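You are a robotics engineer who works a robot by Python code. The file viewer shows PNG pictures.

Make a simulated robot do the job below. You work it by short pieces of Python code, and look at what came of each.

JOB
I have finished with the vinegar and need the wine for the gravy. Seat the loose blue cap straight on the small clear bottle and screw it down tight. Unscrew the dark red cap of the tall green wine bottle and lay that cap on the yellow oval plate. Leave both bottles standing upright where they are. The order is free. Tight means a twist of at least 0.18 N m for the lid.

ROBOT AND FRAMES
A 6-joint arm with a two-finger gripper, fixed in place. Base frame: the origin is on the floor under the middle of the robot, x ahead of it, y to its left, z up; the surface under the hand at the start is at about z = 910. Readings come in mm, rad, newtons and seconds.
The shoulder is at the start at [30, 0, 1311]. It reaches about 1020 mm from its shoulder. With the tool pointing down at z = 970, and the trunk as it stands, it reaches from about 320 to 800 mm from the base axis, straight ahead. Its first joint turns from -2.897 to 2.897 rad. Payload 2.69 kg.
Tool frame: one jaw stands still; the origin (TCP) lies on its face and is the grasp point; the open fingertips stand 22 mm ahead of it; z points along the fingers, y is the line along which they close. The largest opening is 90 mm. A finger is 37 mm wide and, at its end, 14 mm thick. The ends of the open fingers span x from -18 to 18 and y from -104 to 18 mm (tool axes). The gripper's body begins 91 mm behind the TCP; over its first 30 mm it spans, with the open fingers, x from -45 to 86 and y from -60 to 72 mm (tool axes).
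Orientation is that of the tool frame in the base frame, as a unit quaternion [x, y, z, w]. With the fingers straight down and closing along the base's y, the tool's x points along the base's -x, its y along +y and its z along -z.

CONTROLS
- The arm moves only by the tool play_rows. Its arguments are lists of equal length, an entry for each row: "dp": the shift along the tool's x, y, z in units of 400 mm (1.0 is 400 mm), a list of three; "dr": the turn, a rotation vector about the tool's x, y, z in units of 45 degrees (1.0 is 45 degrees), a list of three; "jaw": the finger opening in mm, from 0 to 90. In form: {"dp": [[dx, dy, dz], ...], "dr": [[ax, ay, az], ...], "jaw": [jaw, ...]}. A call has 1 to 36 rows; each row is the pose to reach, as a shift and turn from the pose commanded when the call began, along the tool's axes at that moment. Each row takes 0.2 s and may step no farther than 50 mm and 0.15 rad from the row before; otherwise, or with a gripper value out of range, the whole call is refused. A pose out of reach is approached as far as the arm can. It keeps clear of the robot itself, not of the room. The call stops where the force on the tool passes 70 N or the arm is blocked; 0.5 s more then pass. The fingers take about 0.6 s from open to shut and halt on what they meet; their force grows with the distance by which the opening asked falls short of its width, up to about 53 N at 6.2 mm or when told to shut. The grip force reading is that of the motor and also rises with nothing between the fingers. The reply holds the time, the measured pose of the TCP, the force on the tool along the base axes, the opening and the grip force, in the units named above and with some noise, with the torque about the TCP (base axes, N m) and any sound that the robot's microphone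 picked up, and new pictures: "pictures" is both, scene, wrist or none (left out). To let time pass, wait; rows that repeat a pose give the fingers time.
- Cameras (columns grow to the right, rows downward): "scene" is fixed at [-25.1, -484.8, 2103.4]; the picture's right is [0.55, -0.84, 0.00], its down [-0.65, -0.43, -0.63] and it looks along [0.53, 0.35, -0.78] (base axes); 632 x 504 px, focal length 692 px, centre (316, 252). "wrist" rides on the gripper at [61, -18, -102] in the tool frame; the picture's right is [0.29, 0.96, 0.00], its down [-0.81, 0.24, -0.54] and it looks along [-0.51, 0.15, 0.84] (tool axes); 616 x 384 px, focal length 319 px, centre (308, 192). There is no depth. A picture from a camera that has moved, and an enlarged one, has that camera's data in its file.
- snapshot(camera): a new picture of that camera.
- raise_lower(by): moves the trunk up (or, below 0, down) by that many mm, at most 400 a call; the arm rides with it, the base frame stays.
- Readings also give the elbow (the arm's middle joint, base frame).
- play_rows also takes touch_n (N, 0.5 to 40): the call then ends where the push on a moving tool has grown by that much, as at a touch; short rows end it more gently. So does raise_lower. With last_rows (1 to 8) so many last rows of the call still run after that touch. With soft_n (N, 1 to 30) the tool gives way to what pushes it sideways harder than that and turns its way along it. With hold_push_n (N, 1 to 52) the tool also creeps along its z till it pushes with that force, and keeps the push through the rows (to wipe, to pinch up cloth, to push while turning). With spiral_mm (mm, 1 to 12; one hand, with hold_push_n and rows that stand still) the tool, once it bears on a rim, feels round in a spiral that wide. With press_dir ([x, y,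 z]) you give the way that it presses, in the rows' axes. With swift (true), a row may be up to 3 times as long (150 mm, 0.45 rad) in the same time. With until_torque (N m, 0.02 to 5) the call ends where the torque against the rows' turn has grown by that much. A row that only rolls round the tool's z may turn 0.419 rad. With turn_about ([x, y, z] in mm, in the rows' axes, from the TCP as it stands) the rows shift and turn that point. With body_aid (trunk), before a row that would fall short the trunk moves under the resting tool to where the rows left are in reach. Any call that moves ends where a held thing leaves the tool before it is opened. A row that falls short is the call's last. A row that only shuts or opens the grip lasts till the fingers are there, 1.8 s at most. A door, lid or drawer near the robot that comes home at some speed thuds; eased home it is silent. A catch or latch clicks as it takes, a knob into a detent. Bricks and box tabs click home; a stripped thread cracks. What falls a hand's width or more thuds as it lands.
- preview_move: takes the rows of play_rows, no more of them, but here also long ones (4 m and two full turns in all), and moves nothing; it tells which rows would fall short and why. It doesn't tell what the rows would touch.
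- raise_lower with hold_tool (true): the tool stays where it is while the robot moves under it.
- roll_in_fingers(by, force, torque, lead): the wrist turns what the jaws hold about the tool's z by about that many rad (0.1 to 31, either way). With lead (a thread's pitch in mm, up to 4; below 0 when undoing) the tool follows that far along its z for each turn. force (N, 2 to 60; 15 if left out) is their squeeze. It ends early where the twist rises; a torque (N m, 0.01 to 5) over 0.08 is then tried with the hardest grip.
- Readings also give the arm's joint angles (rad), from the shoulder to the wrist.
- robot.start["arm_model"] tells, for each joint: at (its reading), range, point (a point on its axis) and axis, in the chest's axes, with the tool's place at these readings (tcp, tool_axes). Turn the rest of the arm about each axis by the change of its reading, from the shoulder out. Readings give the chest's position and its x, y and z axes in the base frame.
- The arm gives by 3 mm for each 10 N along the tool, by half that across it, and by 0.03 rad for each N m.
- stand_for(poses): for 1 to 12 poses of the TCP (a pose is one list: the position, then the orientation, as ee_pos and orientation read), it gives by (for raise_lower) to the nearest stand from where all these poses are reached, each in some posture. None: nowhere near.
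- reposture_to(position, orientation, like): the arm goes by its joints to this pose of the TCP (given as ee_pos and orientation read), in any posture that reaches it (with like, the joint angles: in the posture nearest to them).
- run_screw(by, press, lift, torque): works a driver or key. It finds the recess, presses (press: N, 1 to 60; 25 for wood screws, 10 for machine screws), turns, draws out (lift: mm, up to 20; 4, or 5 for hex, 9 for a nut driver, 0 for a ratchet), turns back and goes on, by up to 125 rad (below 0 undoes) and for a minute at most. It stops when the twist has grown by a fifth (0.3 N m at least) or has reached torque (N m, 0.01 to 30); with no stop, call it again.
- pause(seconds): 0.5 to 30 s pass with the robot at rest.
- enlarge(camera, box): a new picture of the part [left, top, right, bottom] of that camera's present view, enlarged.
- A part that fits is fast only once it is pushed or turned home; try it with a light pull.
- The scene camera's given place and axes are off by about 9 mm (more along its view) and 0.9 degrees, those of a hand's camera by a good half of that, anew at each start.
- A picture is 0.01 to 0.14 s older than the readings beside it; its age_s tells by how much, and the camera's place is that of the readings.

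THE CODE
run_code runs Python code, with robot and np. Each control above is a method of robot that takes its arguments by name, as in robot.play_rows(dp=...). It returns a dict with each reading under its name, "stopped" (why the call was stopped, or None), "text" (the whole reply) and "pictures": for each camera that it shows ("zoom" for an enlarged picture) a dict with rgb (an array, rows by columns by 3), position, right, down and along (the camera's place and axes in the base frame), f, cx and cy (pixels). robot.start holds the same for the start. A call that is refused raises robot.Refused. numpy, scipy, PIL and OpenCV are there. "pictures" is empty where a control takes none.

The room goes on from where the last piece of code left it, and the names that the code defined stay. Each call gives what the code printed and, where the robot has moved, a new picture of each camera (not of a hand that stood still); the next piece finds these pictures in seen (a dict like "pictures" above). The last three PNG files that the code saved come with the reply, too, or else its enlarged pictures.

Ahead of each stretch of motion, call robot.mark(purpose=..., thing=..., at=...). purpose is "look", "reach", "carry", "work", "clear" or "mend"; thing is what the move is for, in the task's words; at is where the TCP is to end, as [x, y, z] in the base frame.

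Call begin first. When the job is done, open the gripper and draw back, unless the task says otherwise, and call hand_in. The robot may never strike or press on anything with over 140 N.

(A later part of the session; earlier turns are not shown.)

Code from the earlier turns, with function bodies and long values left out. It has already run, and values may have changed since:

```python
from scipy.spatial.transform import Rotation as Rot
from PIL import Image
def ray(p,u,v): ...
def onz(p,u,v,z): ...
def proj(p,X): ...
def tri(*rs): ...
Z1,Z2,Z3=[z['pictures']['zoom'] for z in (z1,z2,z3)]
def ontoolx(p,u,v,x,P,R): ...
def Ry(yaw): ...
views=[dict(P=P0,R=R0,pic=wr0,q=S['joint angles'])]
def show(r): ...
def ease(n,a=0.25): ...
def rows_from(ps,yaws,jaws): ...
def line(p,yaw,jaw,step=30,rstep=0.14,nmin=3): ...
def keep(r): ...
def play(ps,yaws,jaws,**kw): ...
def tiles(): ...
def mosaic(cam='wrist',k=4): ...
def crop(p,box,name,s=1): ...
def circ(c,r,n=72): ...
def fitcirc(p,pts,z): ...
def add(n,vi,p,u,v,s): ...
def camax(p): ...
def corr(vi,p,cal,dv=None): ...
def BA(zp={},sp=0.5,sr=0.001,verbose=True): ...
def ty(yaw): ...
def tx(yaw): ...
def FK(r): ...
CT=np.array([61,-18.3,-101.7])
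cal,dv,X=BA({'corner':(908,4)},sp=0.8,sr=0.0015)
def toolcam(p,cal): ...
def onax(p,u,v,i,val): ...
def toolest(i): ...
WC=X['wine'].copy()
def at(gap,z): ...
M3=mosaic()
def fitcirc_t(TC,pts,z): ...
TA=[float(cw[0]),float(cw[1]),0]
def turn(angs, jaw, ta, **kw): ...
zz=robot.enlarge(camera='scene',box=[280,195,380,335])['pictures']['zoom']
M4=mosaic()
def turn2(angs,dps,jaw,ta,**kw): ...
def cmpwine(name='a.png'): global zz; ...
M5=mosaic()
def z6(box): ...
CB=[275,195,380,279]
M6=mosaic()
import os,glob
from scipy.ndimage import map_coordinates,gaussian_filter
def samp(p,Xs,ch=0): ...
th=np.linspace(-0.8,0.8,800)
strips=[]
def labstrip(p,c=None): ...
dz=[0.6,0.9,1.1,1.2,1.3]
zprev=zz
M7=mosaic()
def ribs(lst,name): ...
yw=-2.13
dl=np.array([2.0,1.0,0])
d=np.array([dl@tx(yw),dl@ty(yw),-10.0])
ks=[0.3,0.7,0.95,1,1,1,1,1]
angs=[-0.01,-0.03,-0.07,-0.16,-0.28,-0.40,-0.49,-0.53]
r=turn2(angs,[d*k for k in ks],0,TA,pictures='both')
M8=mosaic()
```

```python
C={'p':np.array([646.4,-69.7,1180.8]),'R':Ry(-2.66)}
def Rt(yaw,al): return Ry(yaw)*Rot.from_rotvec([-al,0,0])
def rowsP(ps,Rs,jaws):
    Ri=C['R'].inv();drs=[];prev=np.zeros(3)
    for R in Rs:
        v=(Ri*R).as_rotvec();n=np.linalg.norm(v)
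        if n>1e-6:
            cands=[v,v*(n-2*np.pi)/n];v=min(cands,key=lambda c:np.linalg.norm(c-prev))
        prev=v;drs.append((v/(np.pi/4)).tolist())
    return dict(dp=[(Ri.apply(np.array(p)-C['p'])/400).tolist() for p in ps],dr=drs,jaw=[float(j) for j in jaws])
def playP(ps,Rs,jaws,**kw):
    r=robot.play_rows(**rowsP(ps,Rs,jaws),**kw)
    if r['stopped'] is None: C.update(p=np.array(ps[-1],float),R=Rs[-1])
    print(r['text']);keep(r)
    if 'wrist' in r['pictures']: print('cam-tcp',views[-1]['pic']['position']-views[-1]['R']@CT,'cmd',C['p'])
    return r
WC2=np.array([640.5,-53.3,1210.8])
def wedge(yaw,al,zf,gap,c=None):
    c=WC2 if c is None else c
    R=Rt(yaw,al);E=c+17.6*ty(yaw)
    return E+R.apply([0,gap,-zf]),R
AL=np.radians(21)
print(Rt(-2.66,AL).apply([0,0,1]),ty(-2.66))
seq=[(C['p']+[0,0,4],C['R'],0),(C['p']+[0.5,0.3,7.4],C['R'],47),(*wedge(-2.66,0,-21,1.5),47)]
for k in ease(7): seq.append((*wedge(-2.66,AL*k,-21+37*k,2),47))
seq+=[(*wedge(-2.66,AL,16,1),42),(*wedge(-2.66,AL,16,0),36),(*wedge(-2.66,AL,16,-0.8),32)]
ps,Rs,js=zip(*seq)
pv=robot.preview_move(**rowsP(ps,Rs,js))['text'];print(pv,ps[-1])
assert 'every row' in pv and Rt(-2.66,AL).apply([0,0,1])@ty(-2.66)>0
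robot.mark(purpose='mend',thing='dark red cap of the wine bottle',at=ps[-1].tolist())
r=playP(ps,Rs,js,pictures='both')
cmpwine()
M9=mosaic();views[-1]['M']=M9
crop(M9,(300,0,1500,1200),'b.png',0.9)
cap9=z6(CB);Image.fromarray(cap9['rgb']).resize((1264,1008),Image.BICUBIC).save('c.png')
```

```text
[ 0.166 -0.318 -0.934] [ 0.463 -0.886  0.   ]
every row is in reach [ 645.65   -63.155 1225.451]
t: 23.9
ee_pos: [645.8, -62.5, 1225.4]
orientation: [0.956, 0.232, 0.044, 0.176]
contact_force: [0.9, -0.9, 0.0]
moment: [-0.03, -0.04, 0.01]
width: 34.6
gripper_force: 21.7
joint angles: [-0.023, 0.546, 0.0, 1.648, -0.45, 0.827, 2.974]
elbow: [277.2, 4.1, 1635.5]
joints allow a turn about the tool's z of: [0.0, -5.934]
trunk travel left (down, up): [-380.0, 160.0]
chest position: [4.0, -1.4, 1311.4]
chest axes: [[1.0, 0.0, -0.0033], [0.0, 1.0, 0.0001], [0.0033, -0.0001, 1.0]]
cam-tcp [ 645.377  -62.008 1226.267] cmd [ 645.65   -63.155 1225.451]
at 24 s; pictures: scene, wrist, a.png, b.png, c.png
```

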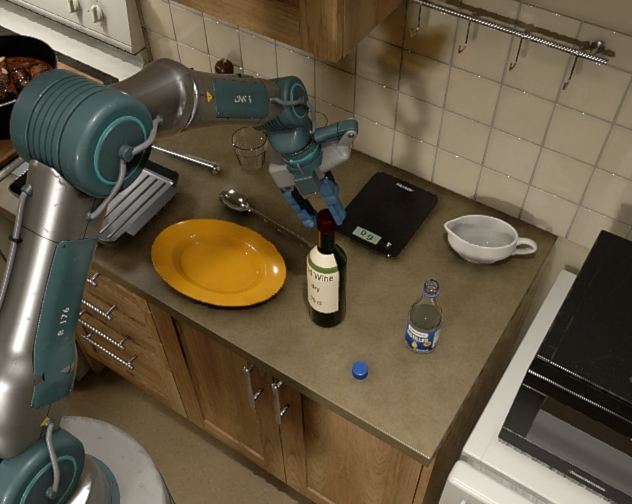

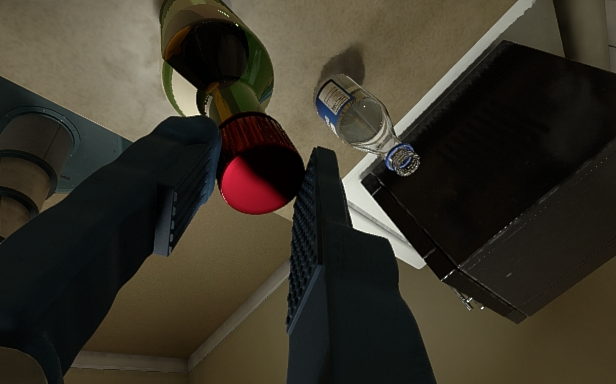

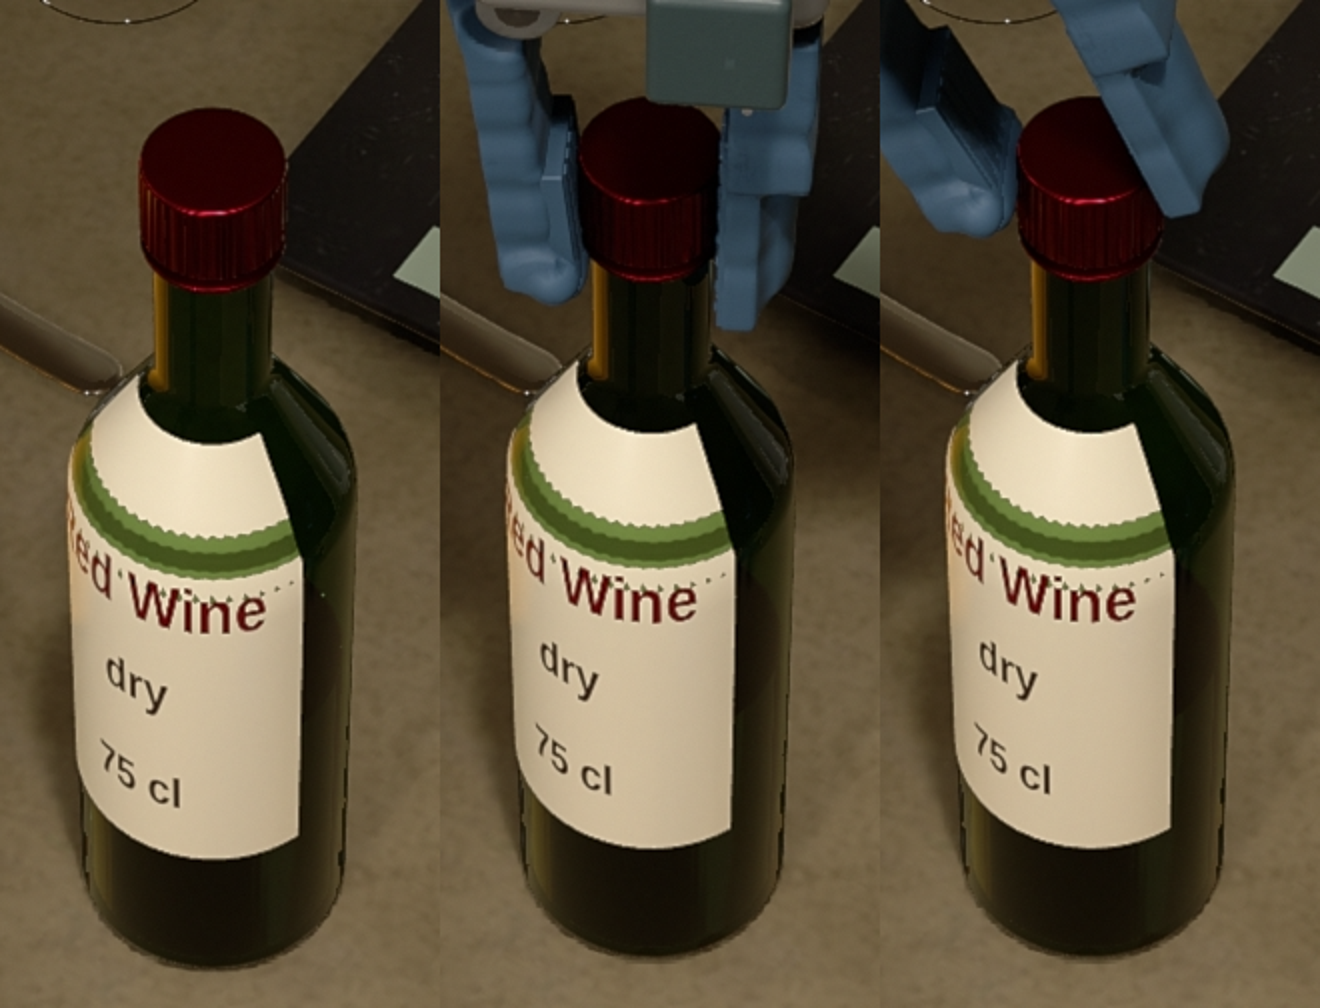

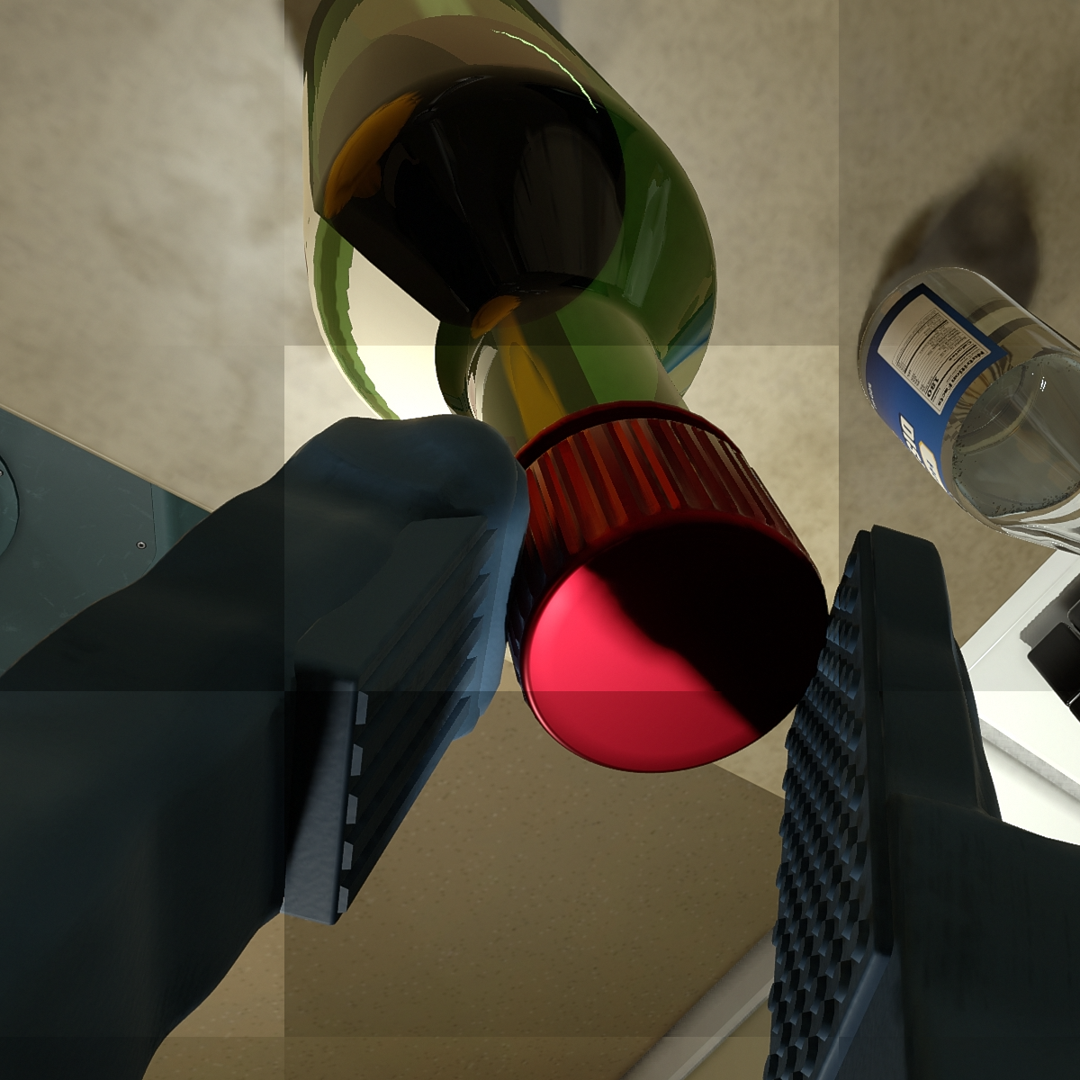

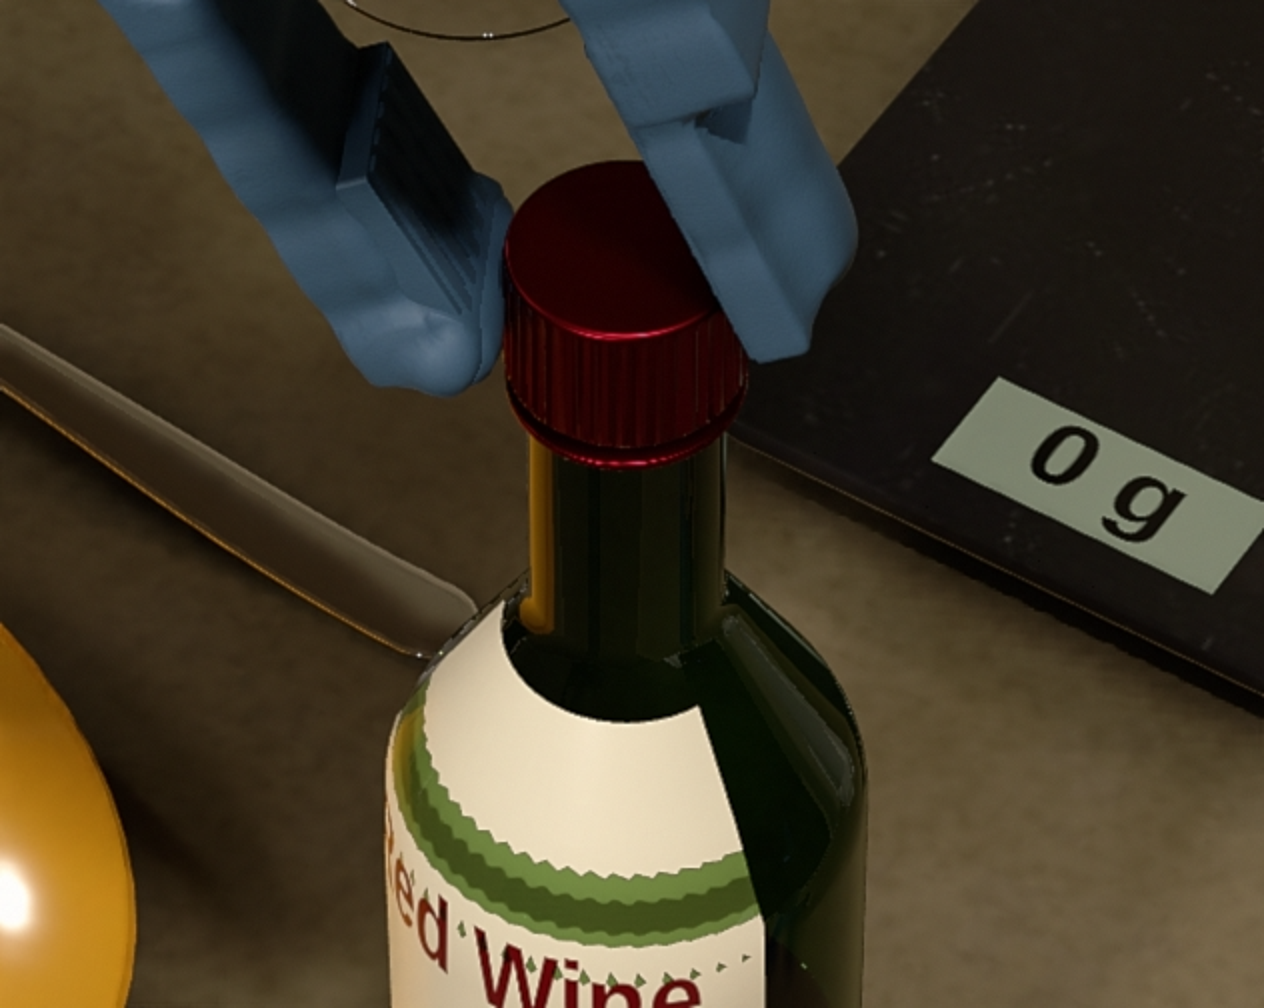

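```python
p0=C['p'].copy();R_=C['R']
D=np.array([-2.2,-2.1,-23])
ps=[p0+D*k for k in [0.03,0.12,0.3,0.55,0.8,0.95,1]]
robot.mark(purpose='work',thing='dark red cap of the wine bottle',at=[645.6,-62.5,1224])
r=playP(ps,[R_]*7,[0]*7,pictures='both')
cmpwine()
M10=mosaic();views[-1]['M']=M10
crop(M10,(300,0,1500,1200),'b.png',0.9)
cap10=z6(CB);Image.fromarray(cap10['rgb']).resize((1264,1008),Image.BICUBIC).save('c.png')
```

```text
t: 25.8
ee_pos: [645.3, -62.4, 1225.1]
orientation: [0.955, 0.233, 0.052, 0.175]
contact_force: [0.5, -1.8, 48.5]
moment: [0.21, 0.25, -0.02]
width: 33.3
gripper_force: 48.8
joint angles: [-0.021, 0.557, 0.0, 1.642, -0.449, 0.813, 2.972]
elbow: [279.8, 5.3, 1633.6]
joints allow a turn about the tool's z of: [0.0, -5.934]
trunk travel left (down, up): [-380.0, 160.0]
chest position: [-0.9, -0.2, 1311.0]
chest axes: [[1.0, 0.0, 0.0008], [0.0, 1.0, -0.0003], [-0.0008, 0.0003, 1.0]]
cam-tcp [ 646.77   -61.698 1225.26 ] cmd [ 643.45   -65.255 1202.451]
at 26 s; pictures: scene, wrist, a.png, b.png, c.png
```

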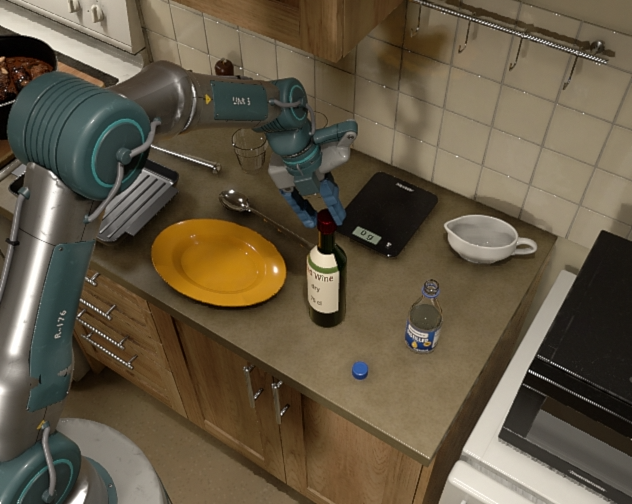

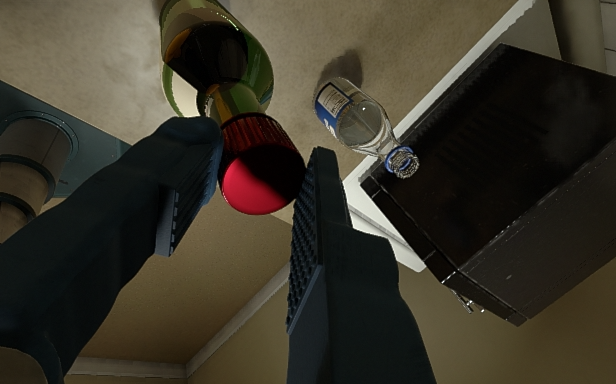

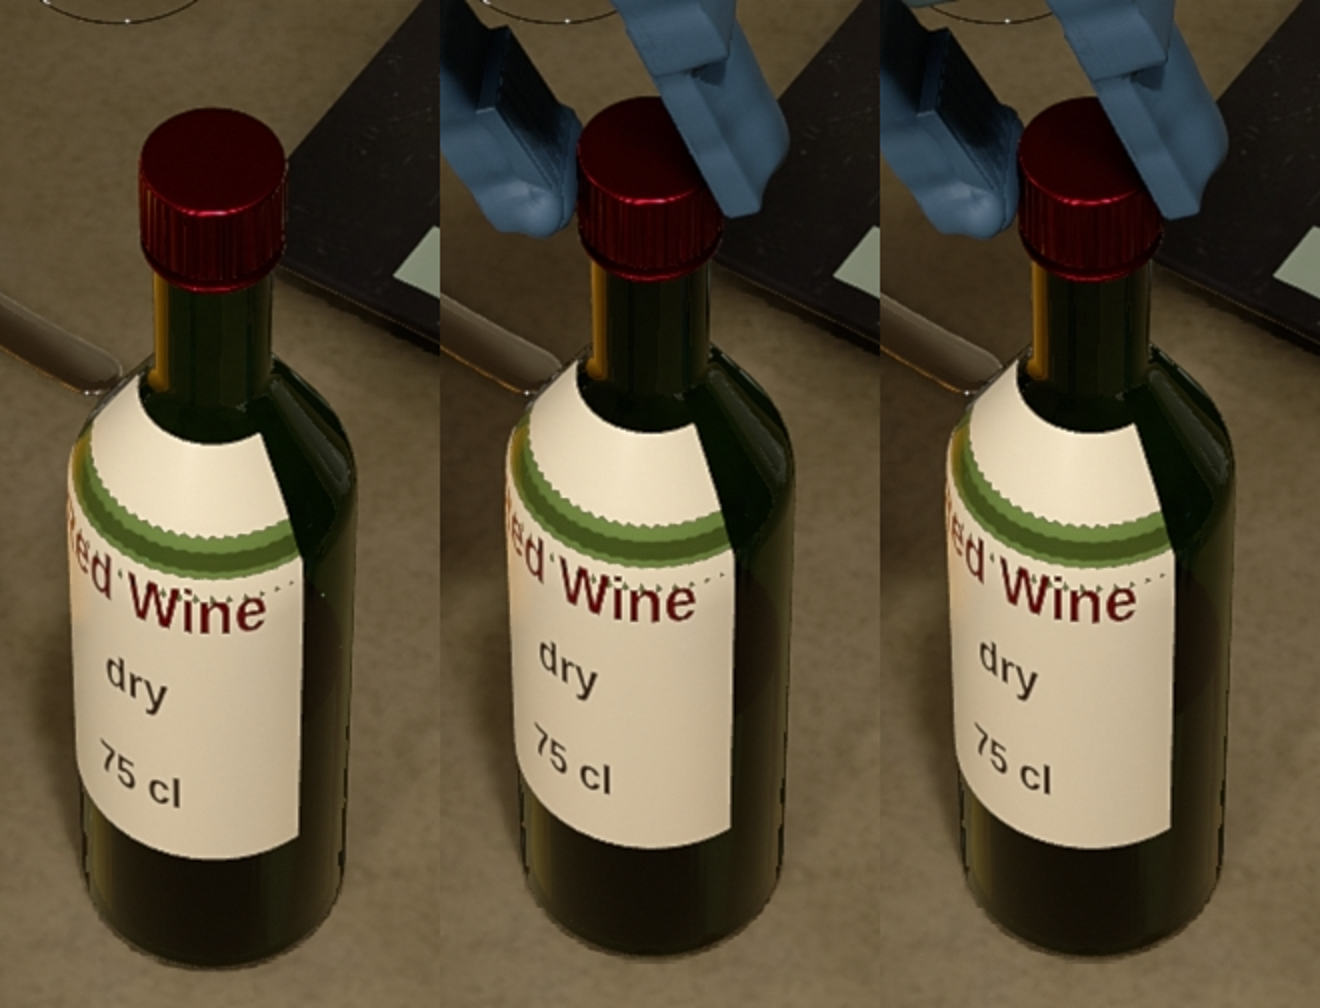

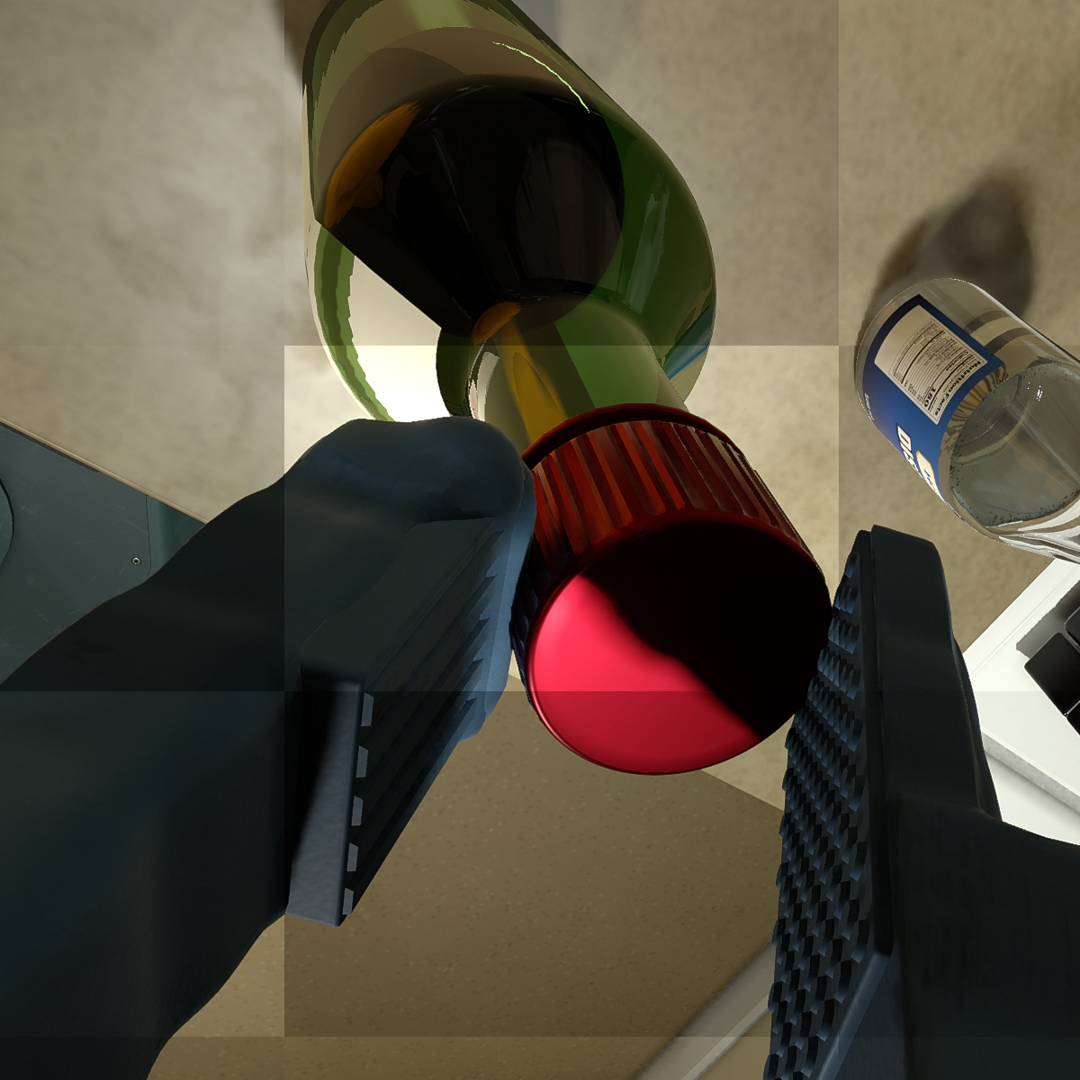

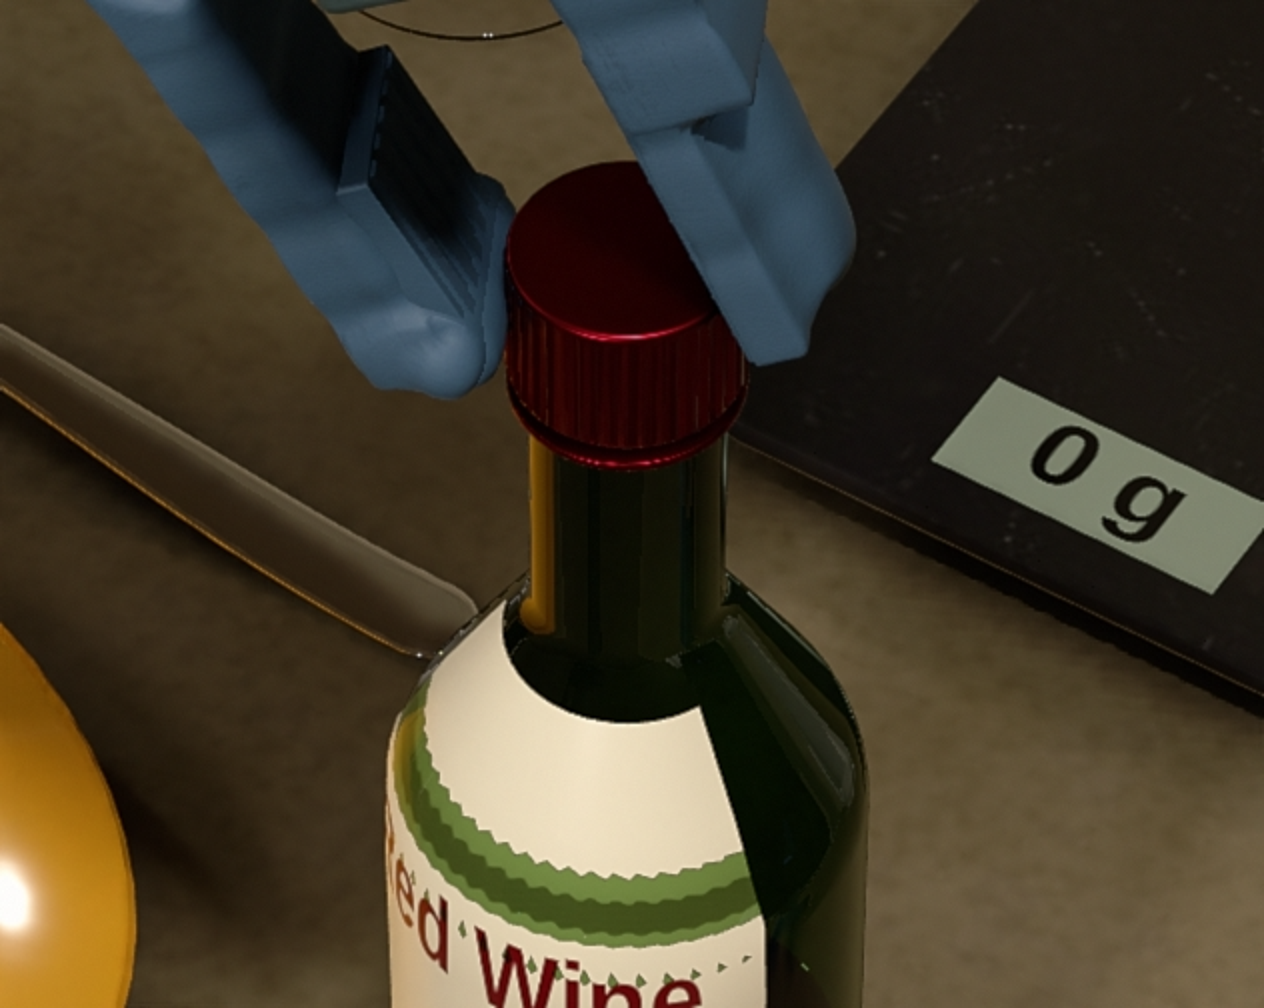

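```python
D=np.array([-2.5,-2.4,-26.5])
angs=[0,0.015,0.045,0.085,0.13,0.18,0.23,0.28,0.33,0.36]
seq=[wedge(-2.66+a,AL,16,-0.8) for a in angs]
ps=[p+D for p,_ in seq];Rs=[R for _,R in seq]
robot.mark(purpose='work',thing='dark red cap of the wine bottle',at=seq[-1][0].tolist())
r=playP(ps,Rs,[0]*len(ps),pictures='both')
cmpwine()
M11=mosaic();views[-1]['M']=M11
Image.fromarray(np.hstack([M10['rgb'][400:900,800:1300],M11['rgb'][400:900,800:1300]])).resize((1400,700)).save('b.png')
cap11=z6(CB)
im=np.hstack([cap10['rgb'][70:250,230:390],cap11['rgb'][70:250,230:390]]).astype(float)
Image.fromarray((255*(im/255)**0.6).astype(np.uint8)).resize((1280,720),Image.BICUBIC).save('c.png')
```

```text
t: 28.1
ee_pos: [648.3, -59.2, 1225.7]
orientation: [0.899, 0.397, 0.085, 0.164]
contact_force: [2.5, -1.8, 53.9]
moment: [0.52, 0.23, -0.28]
width: 33.3
gripper_force: 49.1
joint angles: [0.01, 0.511, 0.0, 1.721, -0.382, 0.649, 2.576]
elbow: [264.0, 0.4, 1645.7]
joints allow a turn about the tool's z of: [0.349, -5.585]
trunk travel left (down, up): [-380.0, 160.0]
chest position: [-1.4, -0.3, 1310.9]
chest axes: [[1.0, 0.0001, 0.0011], [-0.0001, 1.0, -0.0001], [-0.0011, 0.0001, 1.0]]
cam-tcp [ 647.952  -61.019 1226.493] cmd [ 646.292  -63.108 1198.951]
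at 28 s; pictures: scene, wrist, a.png, b.png, c.png
```

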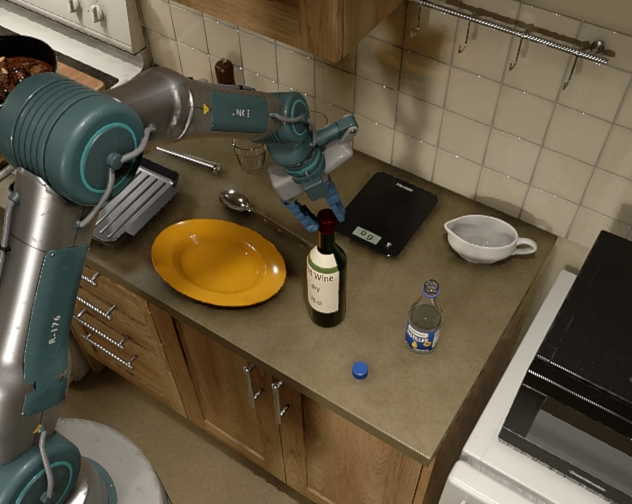

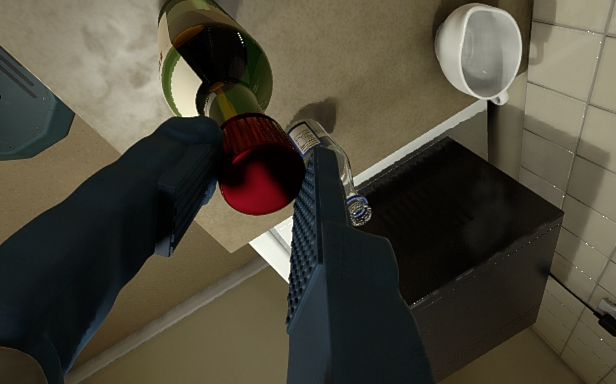

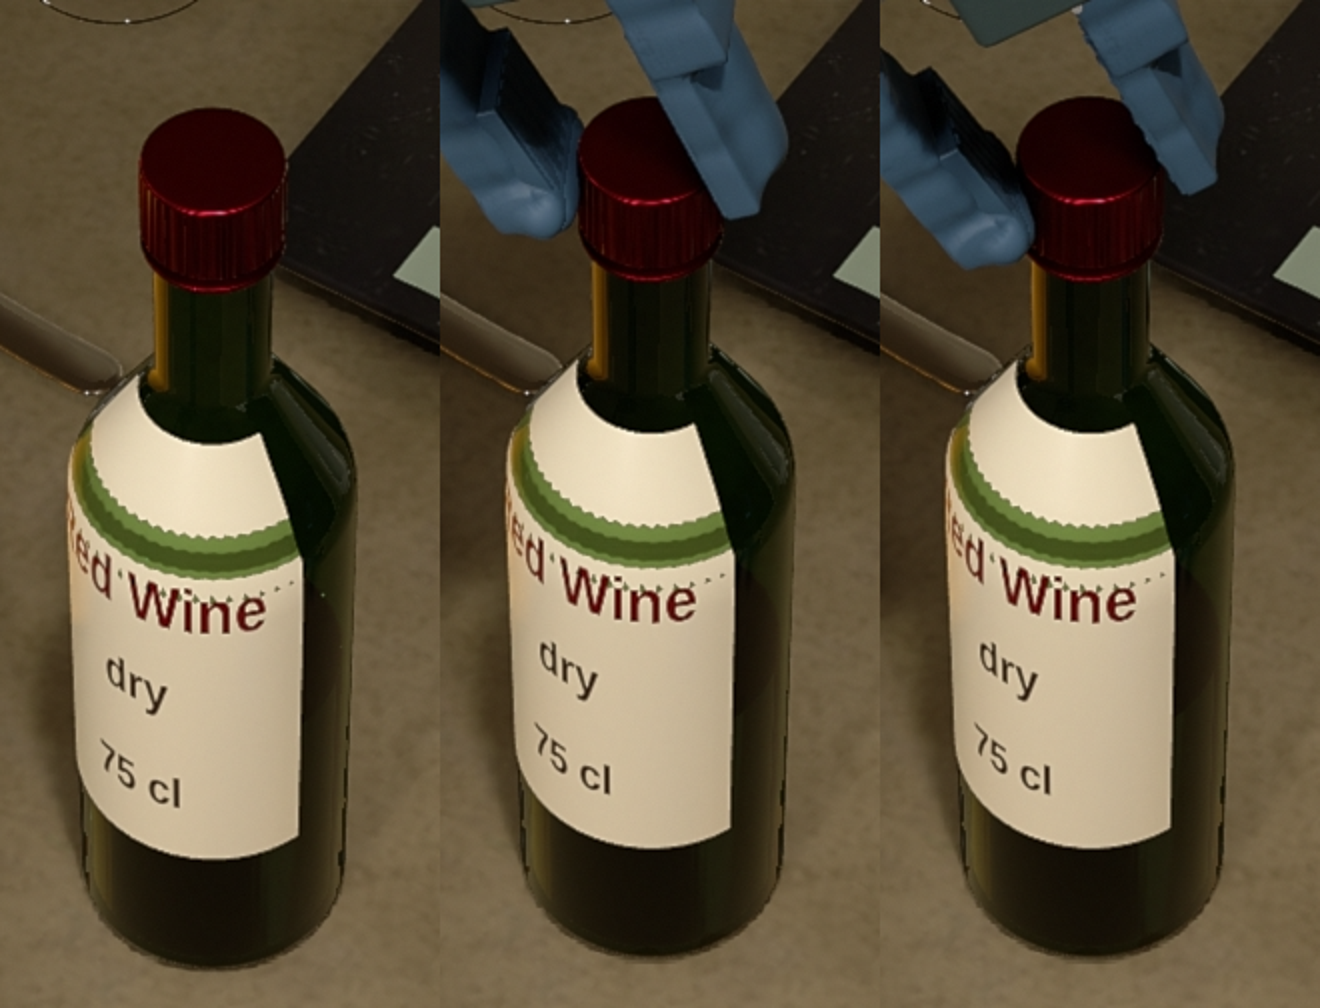

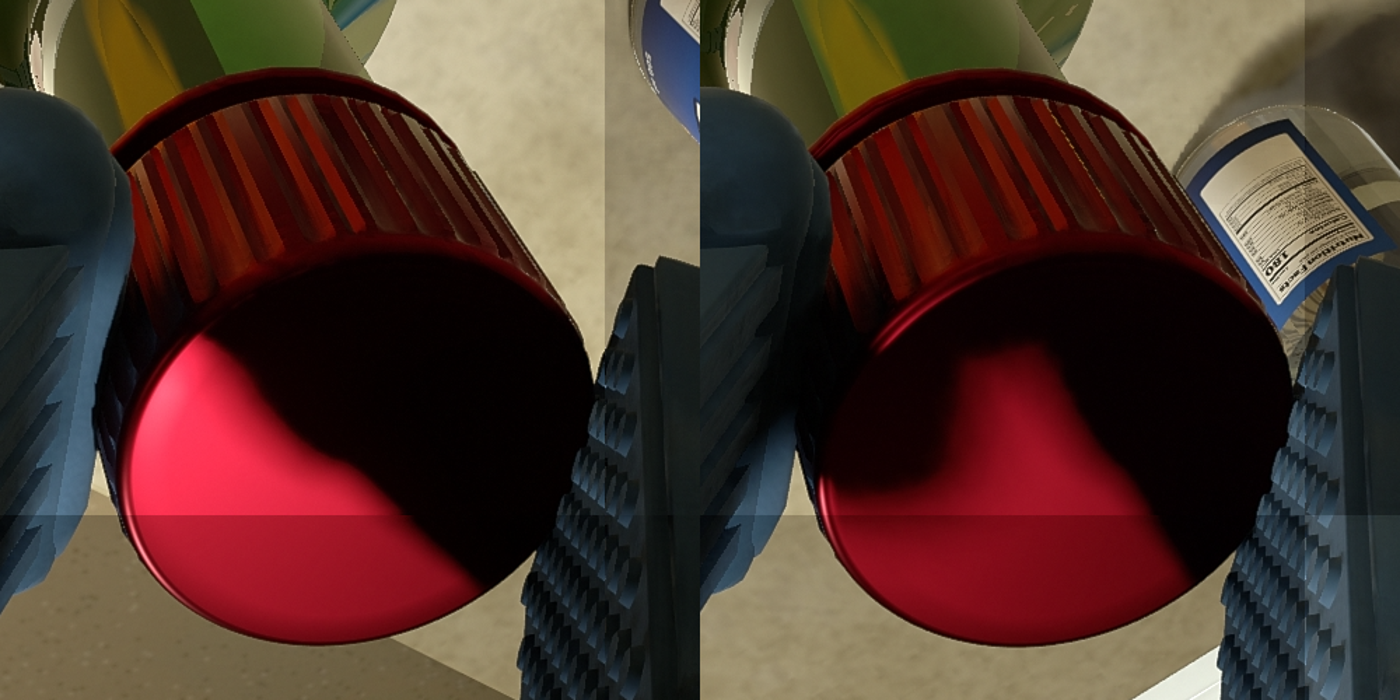

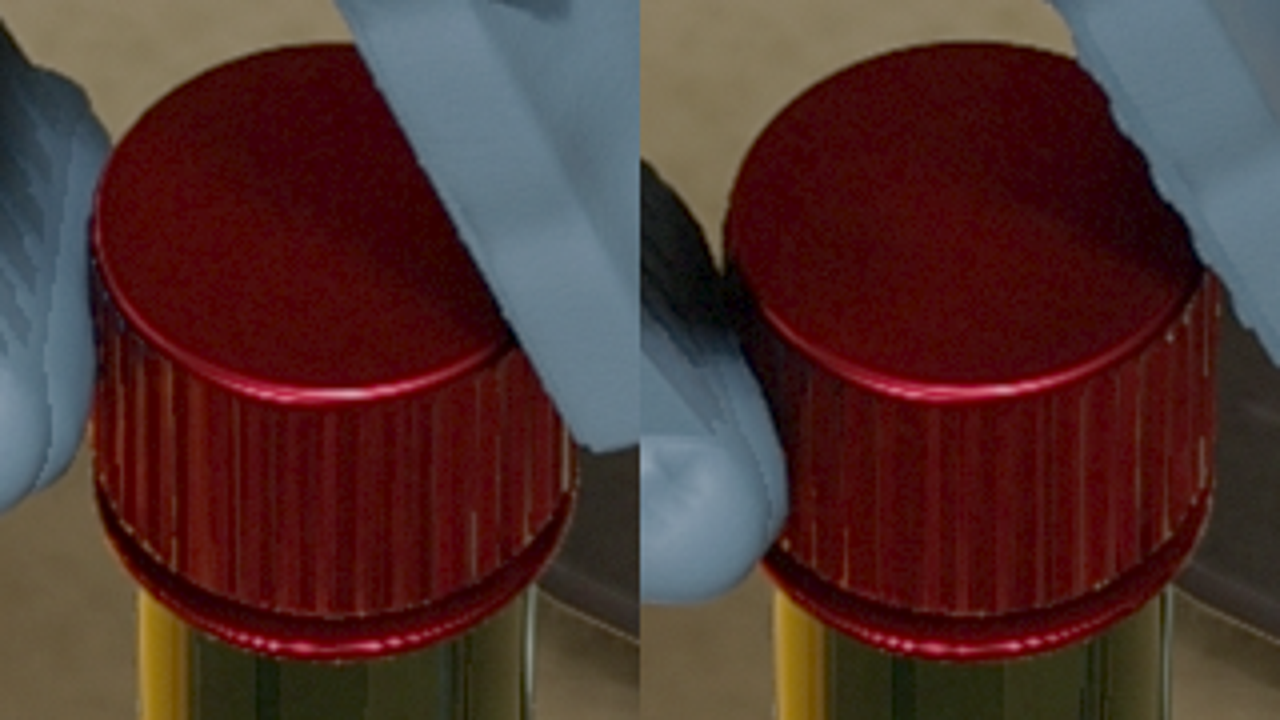

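```python
angs=[0.05,0.15,0.27,0.39,0.51,0.62,0.70,0.74]
ks=[0.95,0.85,0.72,0.58,0.44,0.3,0.2,0.15]
seq=[wedge(-2.30+a,AL,16,-0.8) for a in angs]
ps=[p+D*k for (p,_),k in zip(seq,ks)];Rs=[R for _,R in seq]
pv=robot.preview_move(**rowsP(ps,Rs,[0]*8))['text'];print(pv);assert 'every row' in pv
robot.mark(purpose='work',thing='dark red cap of the wine bottle',at=seq[-1][0].tolist())
r=playP(ps,Rs,[0]*len(ps),pictures='both')
cmpwine()
M12=mosaic();views[-1]['M']=M12
Image.fromarray(np.hstack([M11['rgb'][400:900,800:1300],M12['rgb'][400:900,800:1300]])).resize((1400,700)).save('b.png')
```

```text
every row is in reach
t: 30.1
ee_pos: [652.5, -52.8, 1226.7]
orientation: [0.693, 0.698, 0.13, 0.127]
contact_force: [-0.7, -0.4, 9.1]
moment: [0.15, 0.25, -0.07]
width: 34.0
gripper_force: 50.8
joint angles: [0.099, 0.473, 0.0, 1.775, 0.082, 0.529, 1.398]
elbow: [246.4, -20.6, 1654.5]
joints allow a turn about the tool's z of: [1.571, -4.363]
trunk travel left (down, up): [-380.0, 160.0]
chest position: [3.8, -1.1, 1310.9]
chest axes: [[1.0, 0.0, -0.0022], [0.0, 1.0, 0.0003], [0.0022, -0.0003, 1.0]]
cam-tcp [ 651.2    -52.43  1226.678] cmd [ 651.244  -53.54  1221.476]
at 30 s; pictures: scene, wrist, a.png, b.png
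```

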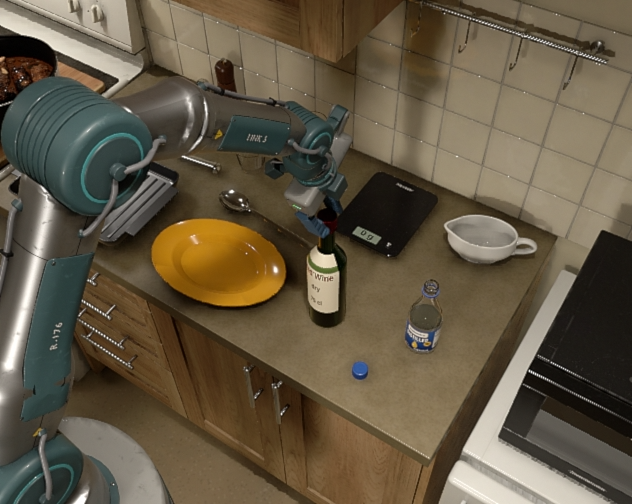

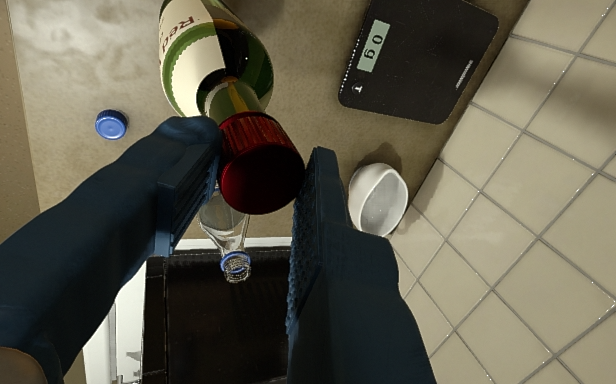

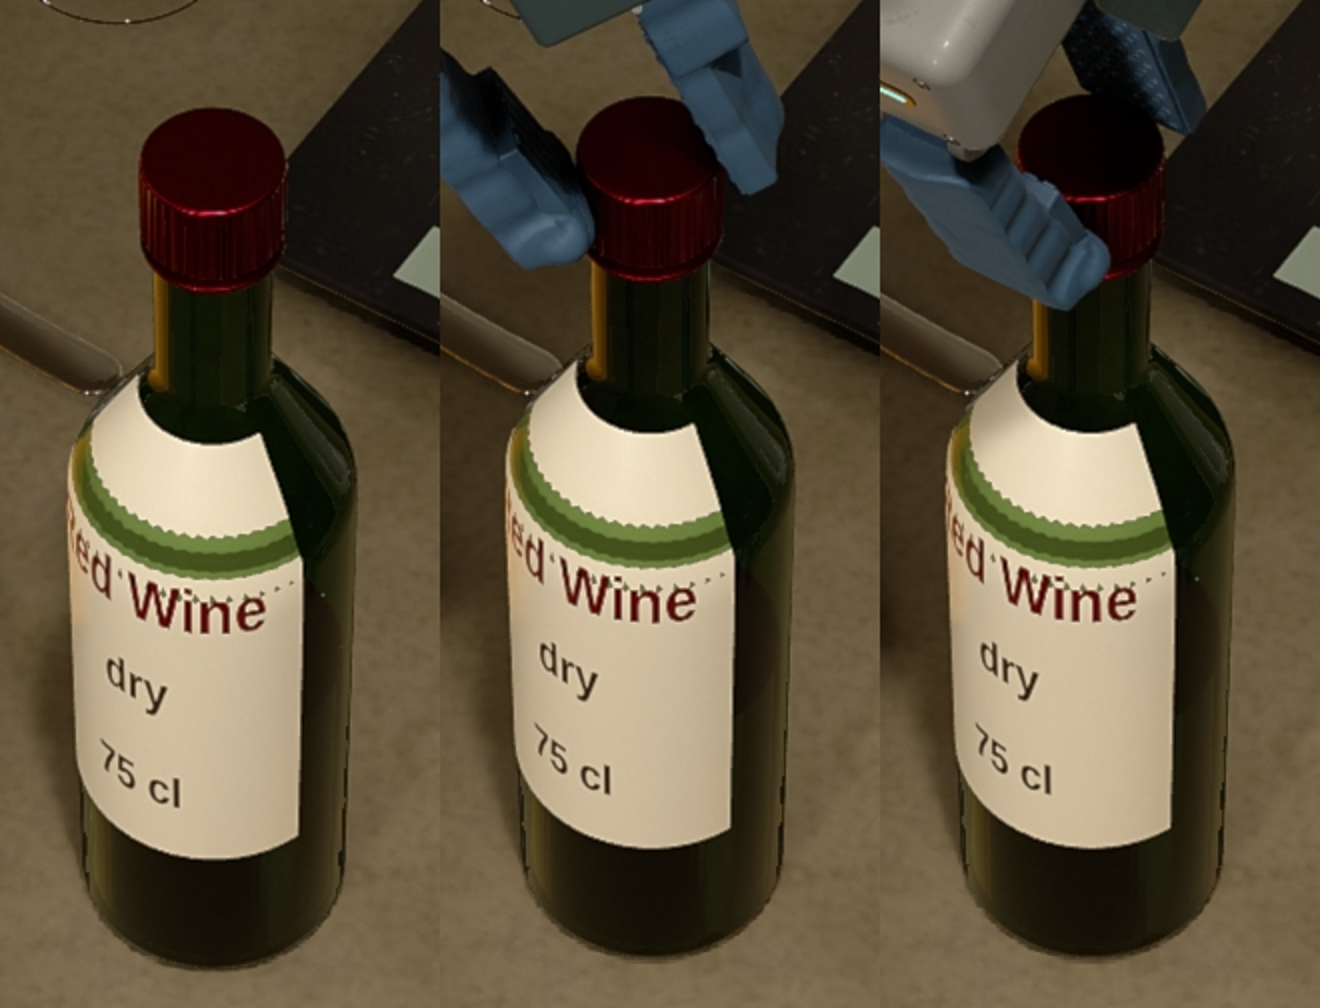

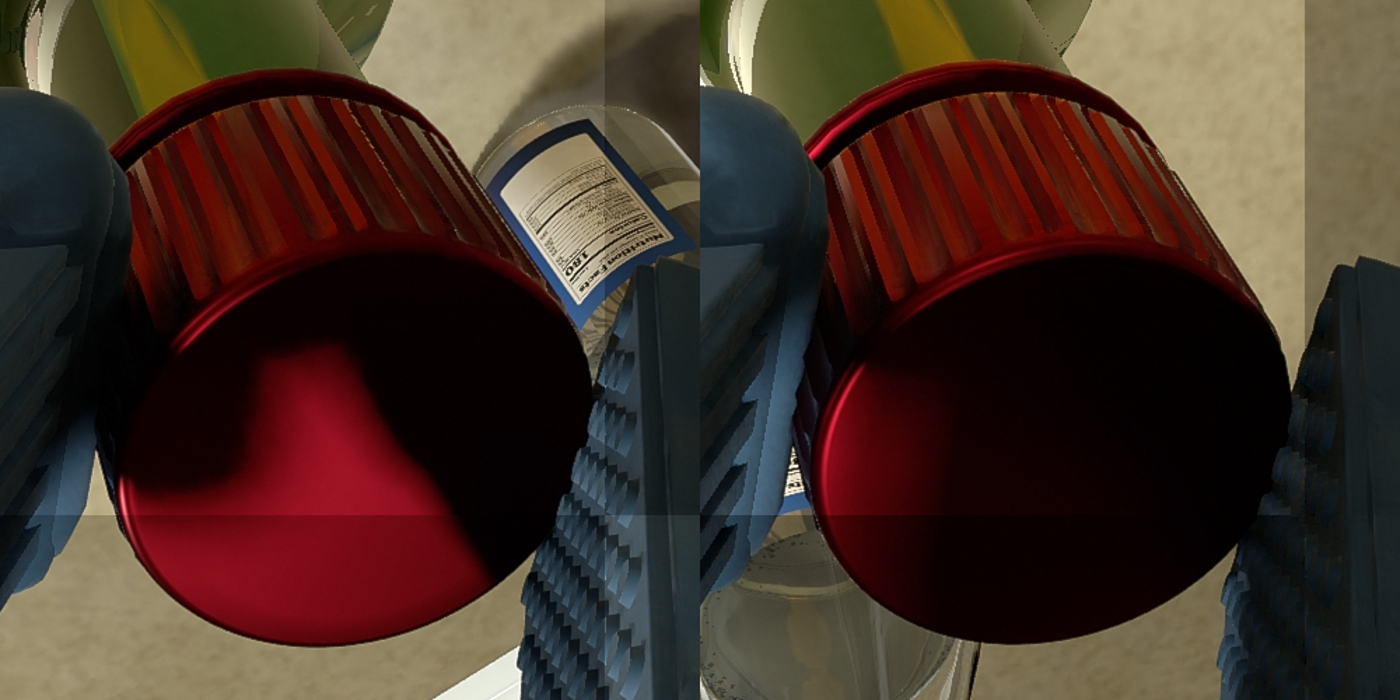

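```python
WC2=np.array([640.5,-53.3,1211.3])
seq=[(*wedge(-1.56,AL,16,-0.8),47),(*wedge(-1.56,AL,16,1.2),47)]
for k in ease(13,0.2): seq.append((*wedge(-1.56+(-2.98+1.56)*k,AL*(1-k),16-16.8*k,2.5),47))
seq[-1]=(*wedge(-2.98,0,-0.8,1.5),42)
seq+=[(*wedge(-2.98,0,-0.8,0.4),36),(*wedge(-2.98,0,-0.8,-0.6),29)]
ps,Rs,js=zip(*seq)
pv=robot.preview_move(**rowsP(ps,Rs,js))['text'];print(pv,ps[-1]);assert 'every row' in pv
robot.mark(purpose='reach',thing='dark red cap of the wine bottle',at=ps[-1].tolist())
r=playP(ps,Rs,js,pictures='both')
cmpwine()
M13=mosaic();views[-1]['M']=M13
crop(M13,(400,0,1600,1200),'b.png',0.9)
cap13=z6(CB)
```

```text
every row is in reach [ 643.235  -70.079 1210.5  ]
t: 34.0
ee_pos: [643.4, -69.6, 1209.9]
orientation: [0.997, 0.08, 0.0, 0.002]
contact_force: [-0.2, 0.1, 1.3]
moment: [-0.09, -0.17, -0.01]
width: 34.0
gripper_force: 41.1
joint angles: [0.112, 0.637, 0.0, 1.487, -0.003, 1.014, 2.873]
elbow: [303.8, -27.0, 1615.5]
joints allow a turn about the tool's z of: [0.0, -5.76]
trunk travel left (down, up): [-380.0, 160.0]
chest position: [4.8, -1.3, 1310.6]
chest axes: [[1.0, -0.0001, -0.0033], [0.0001, 1.0, 0.0004], [0.0033, -0.0004, 1.0]]
cam-tcp [ 643.131  -69.698 1210.293] cmd [ 643.235  -70.079 1210.5  ]
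at 34 s; pictures: scene, wrist, a.png, b.png
```

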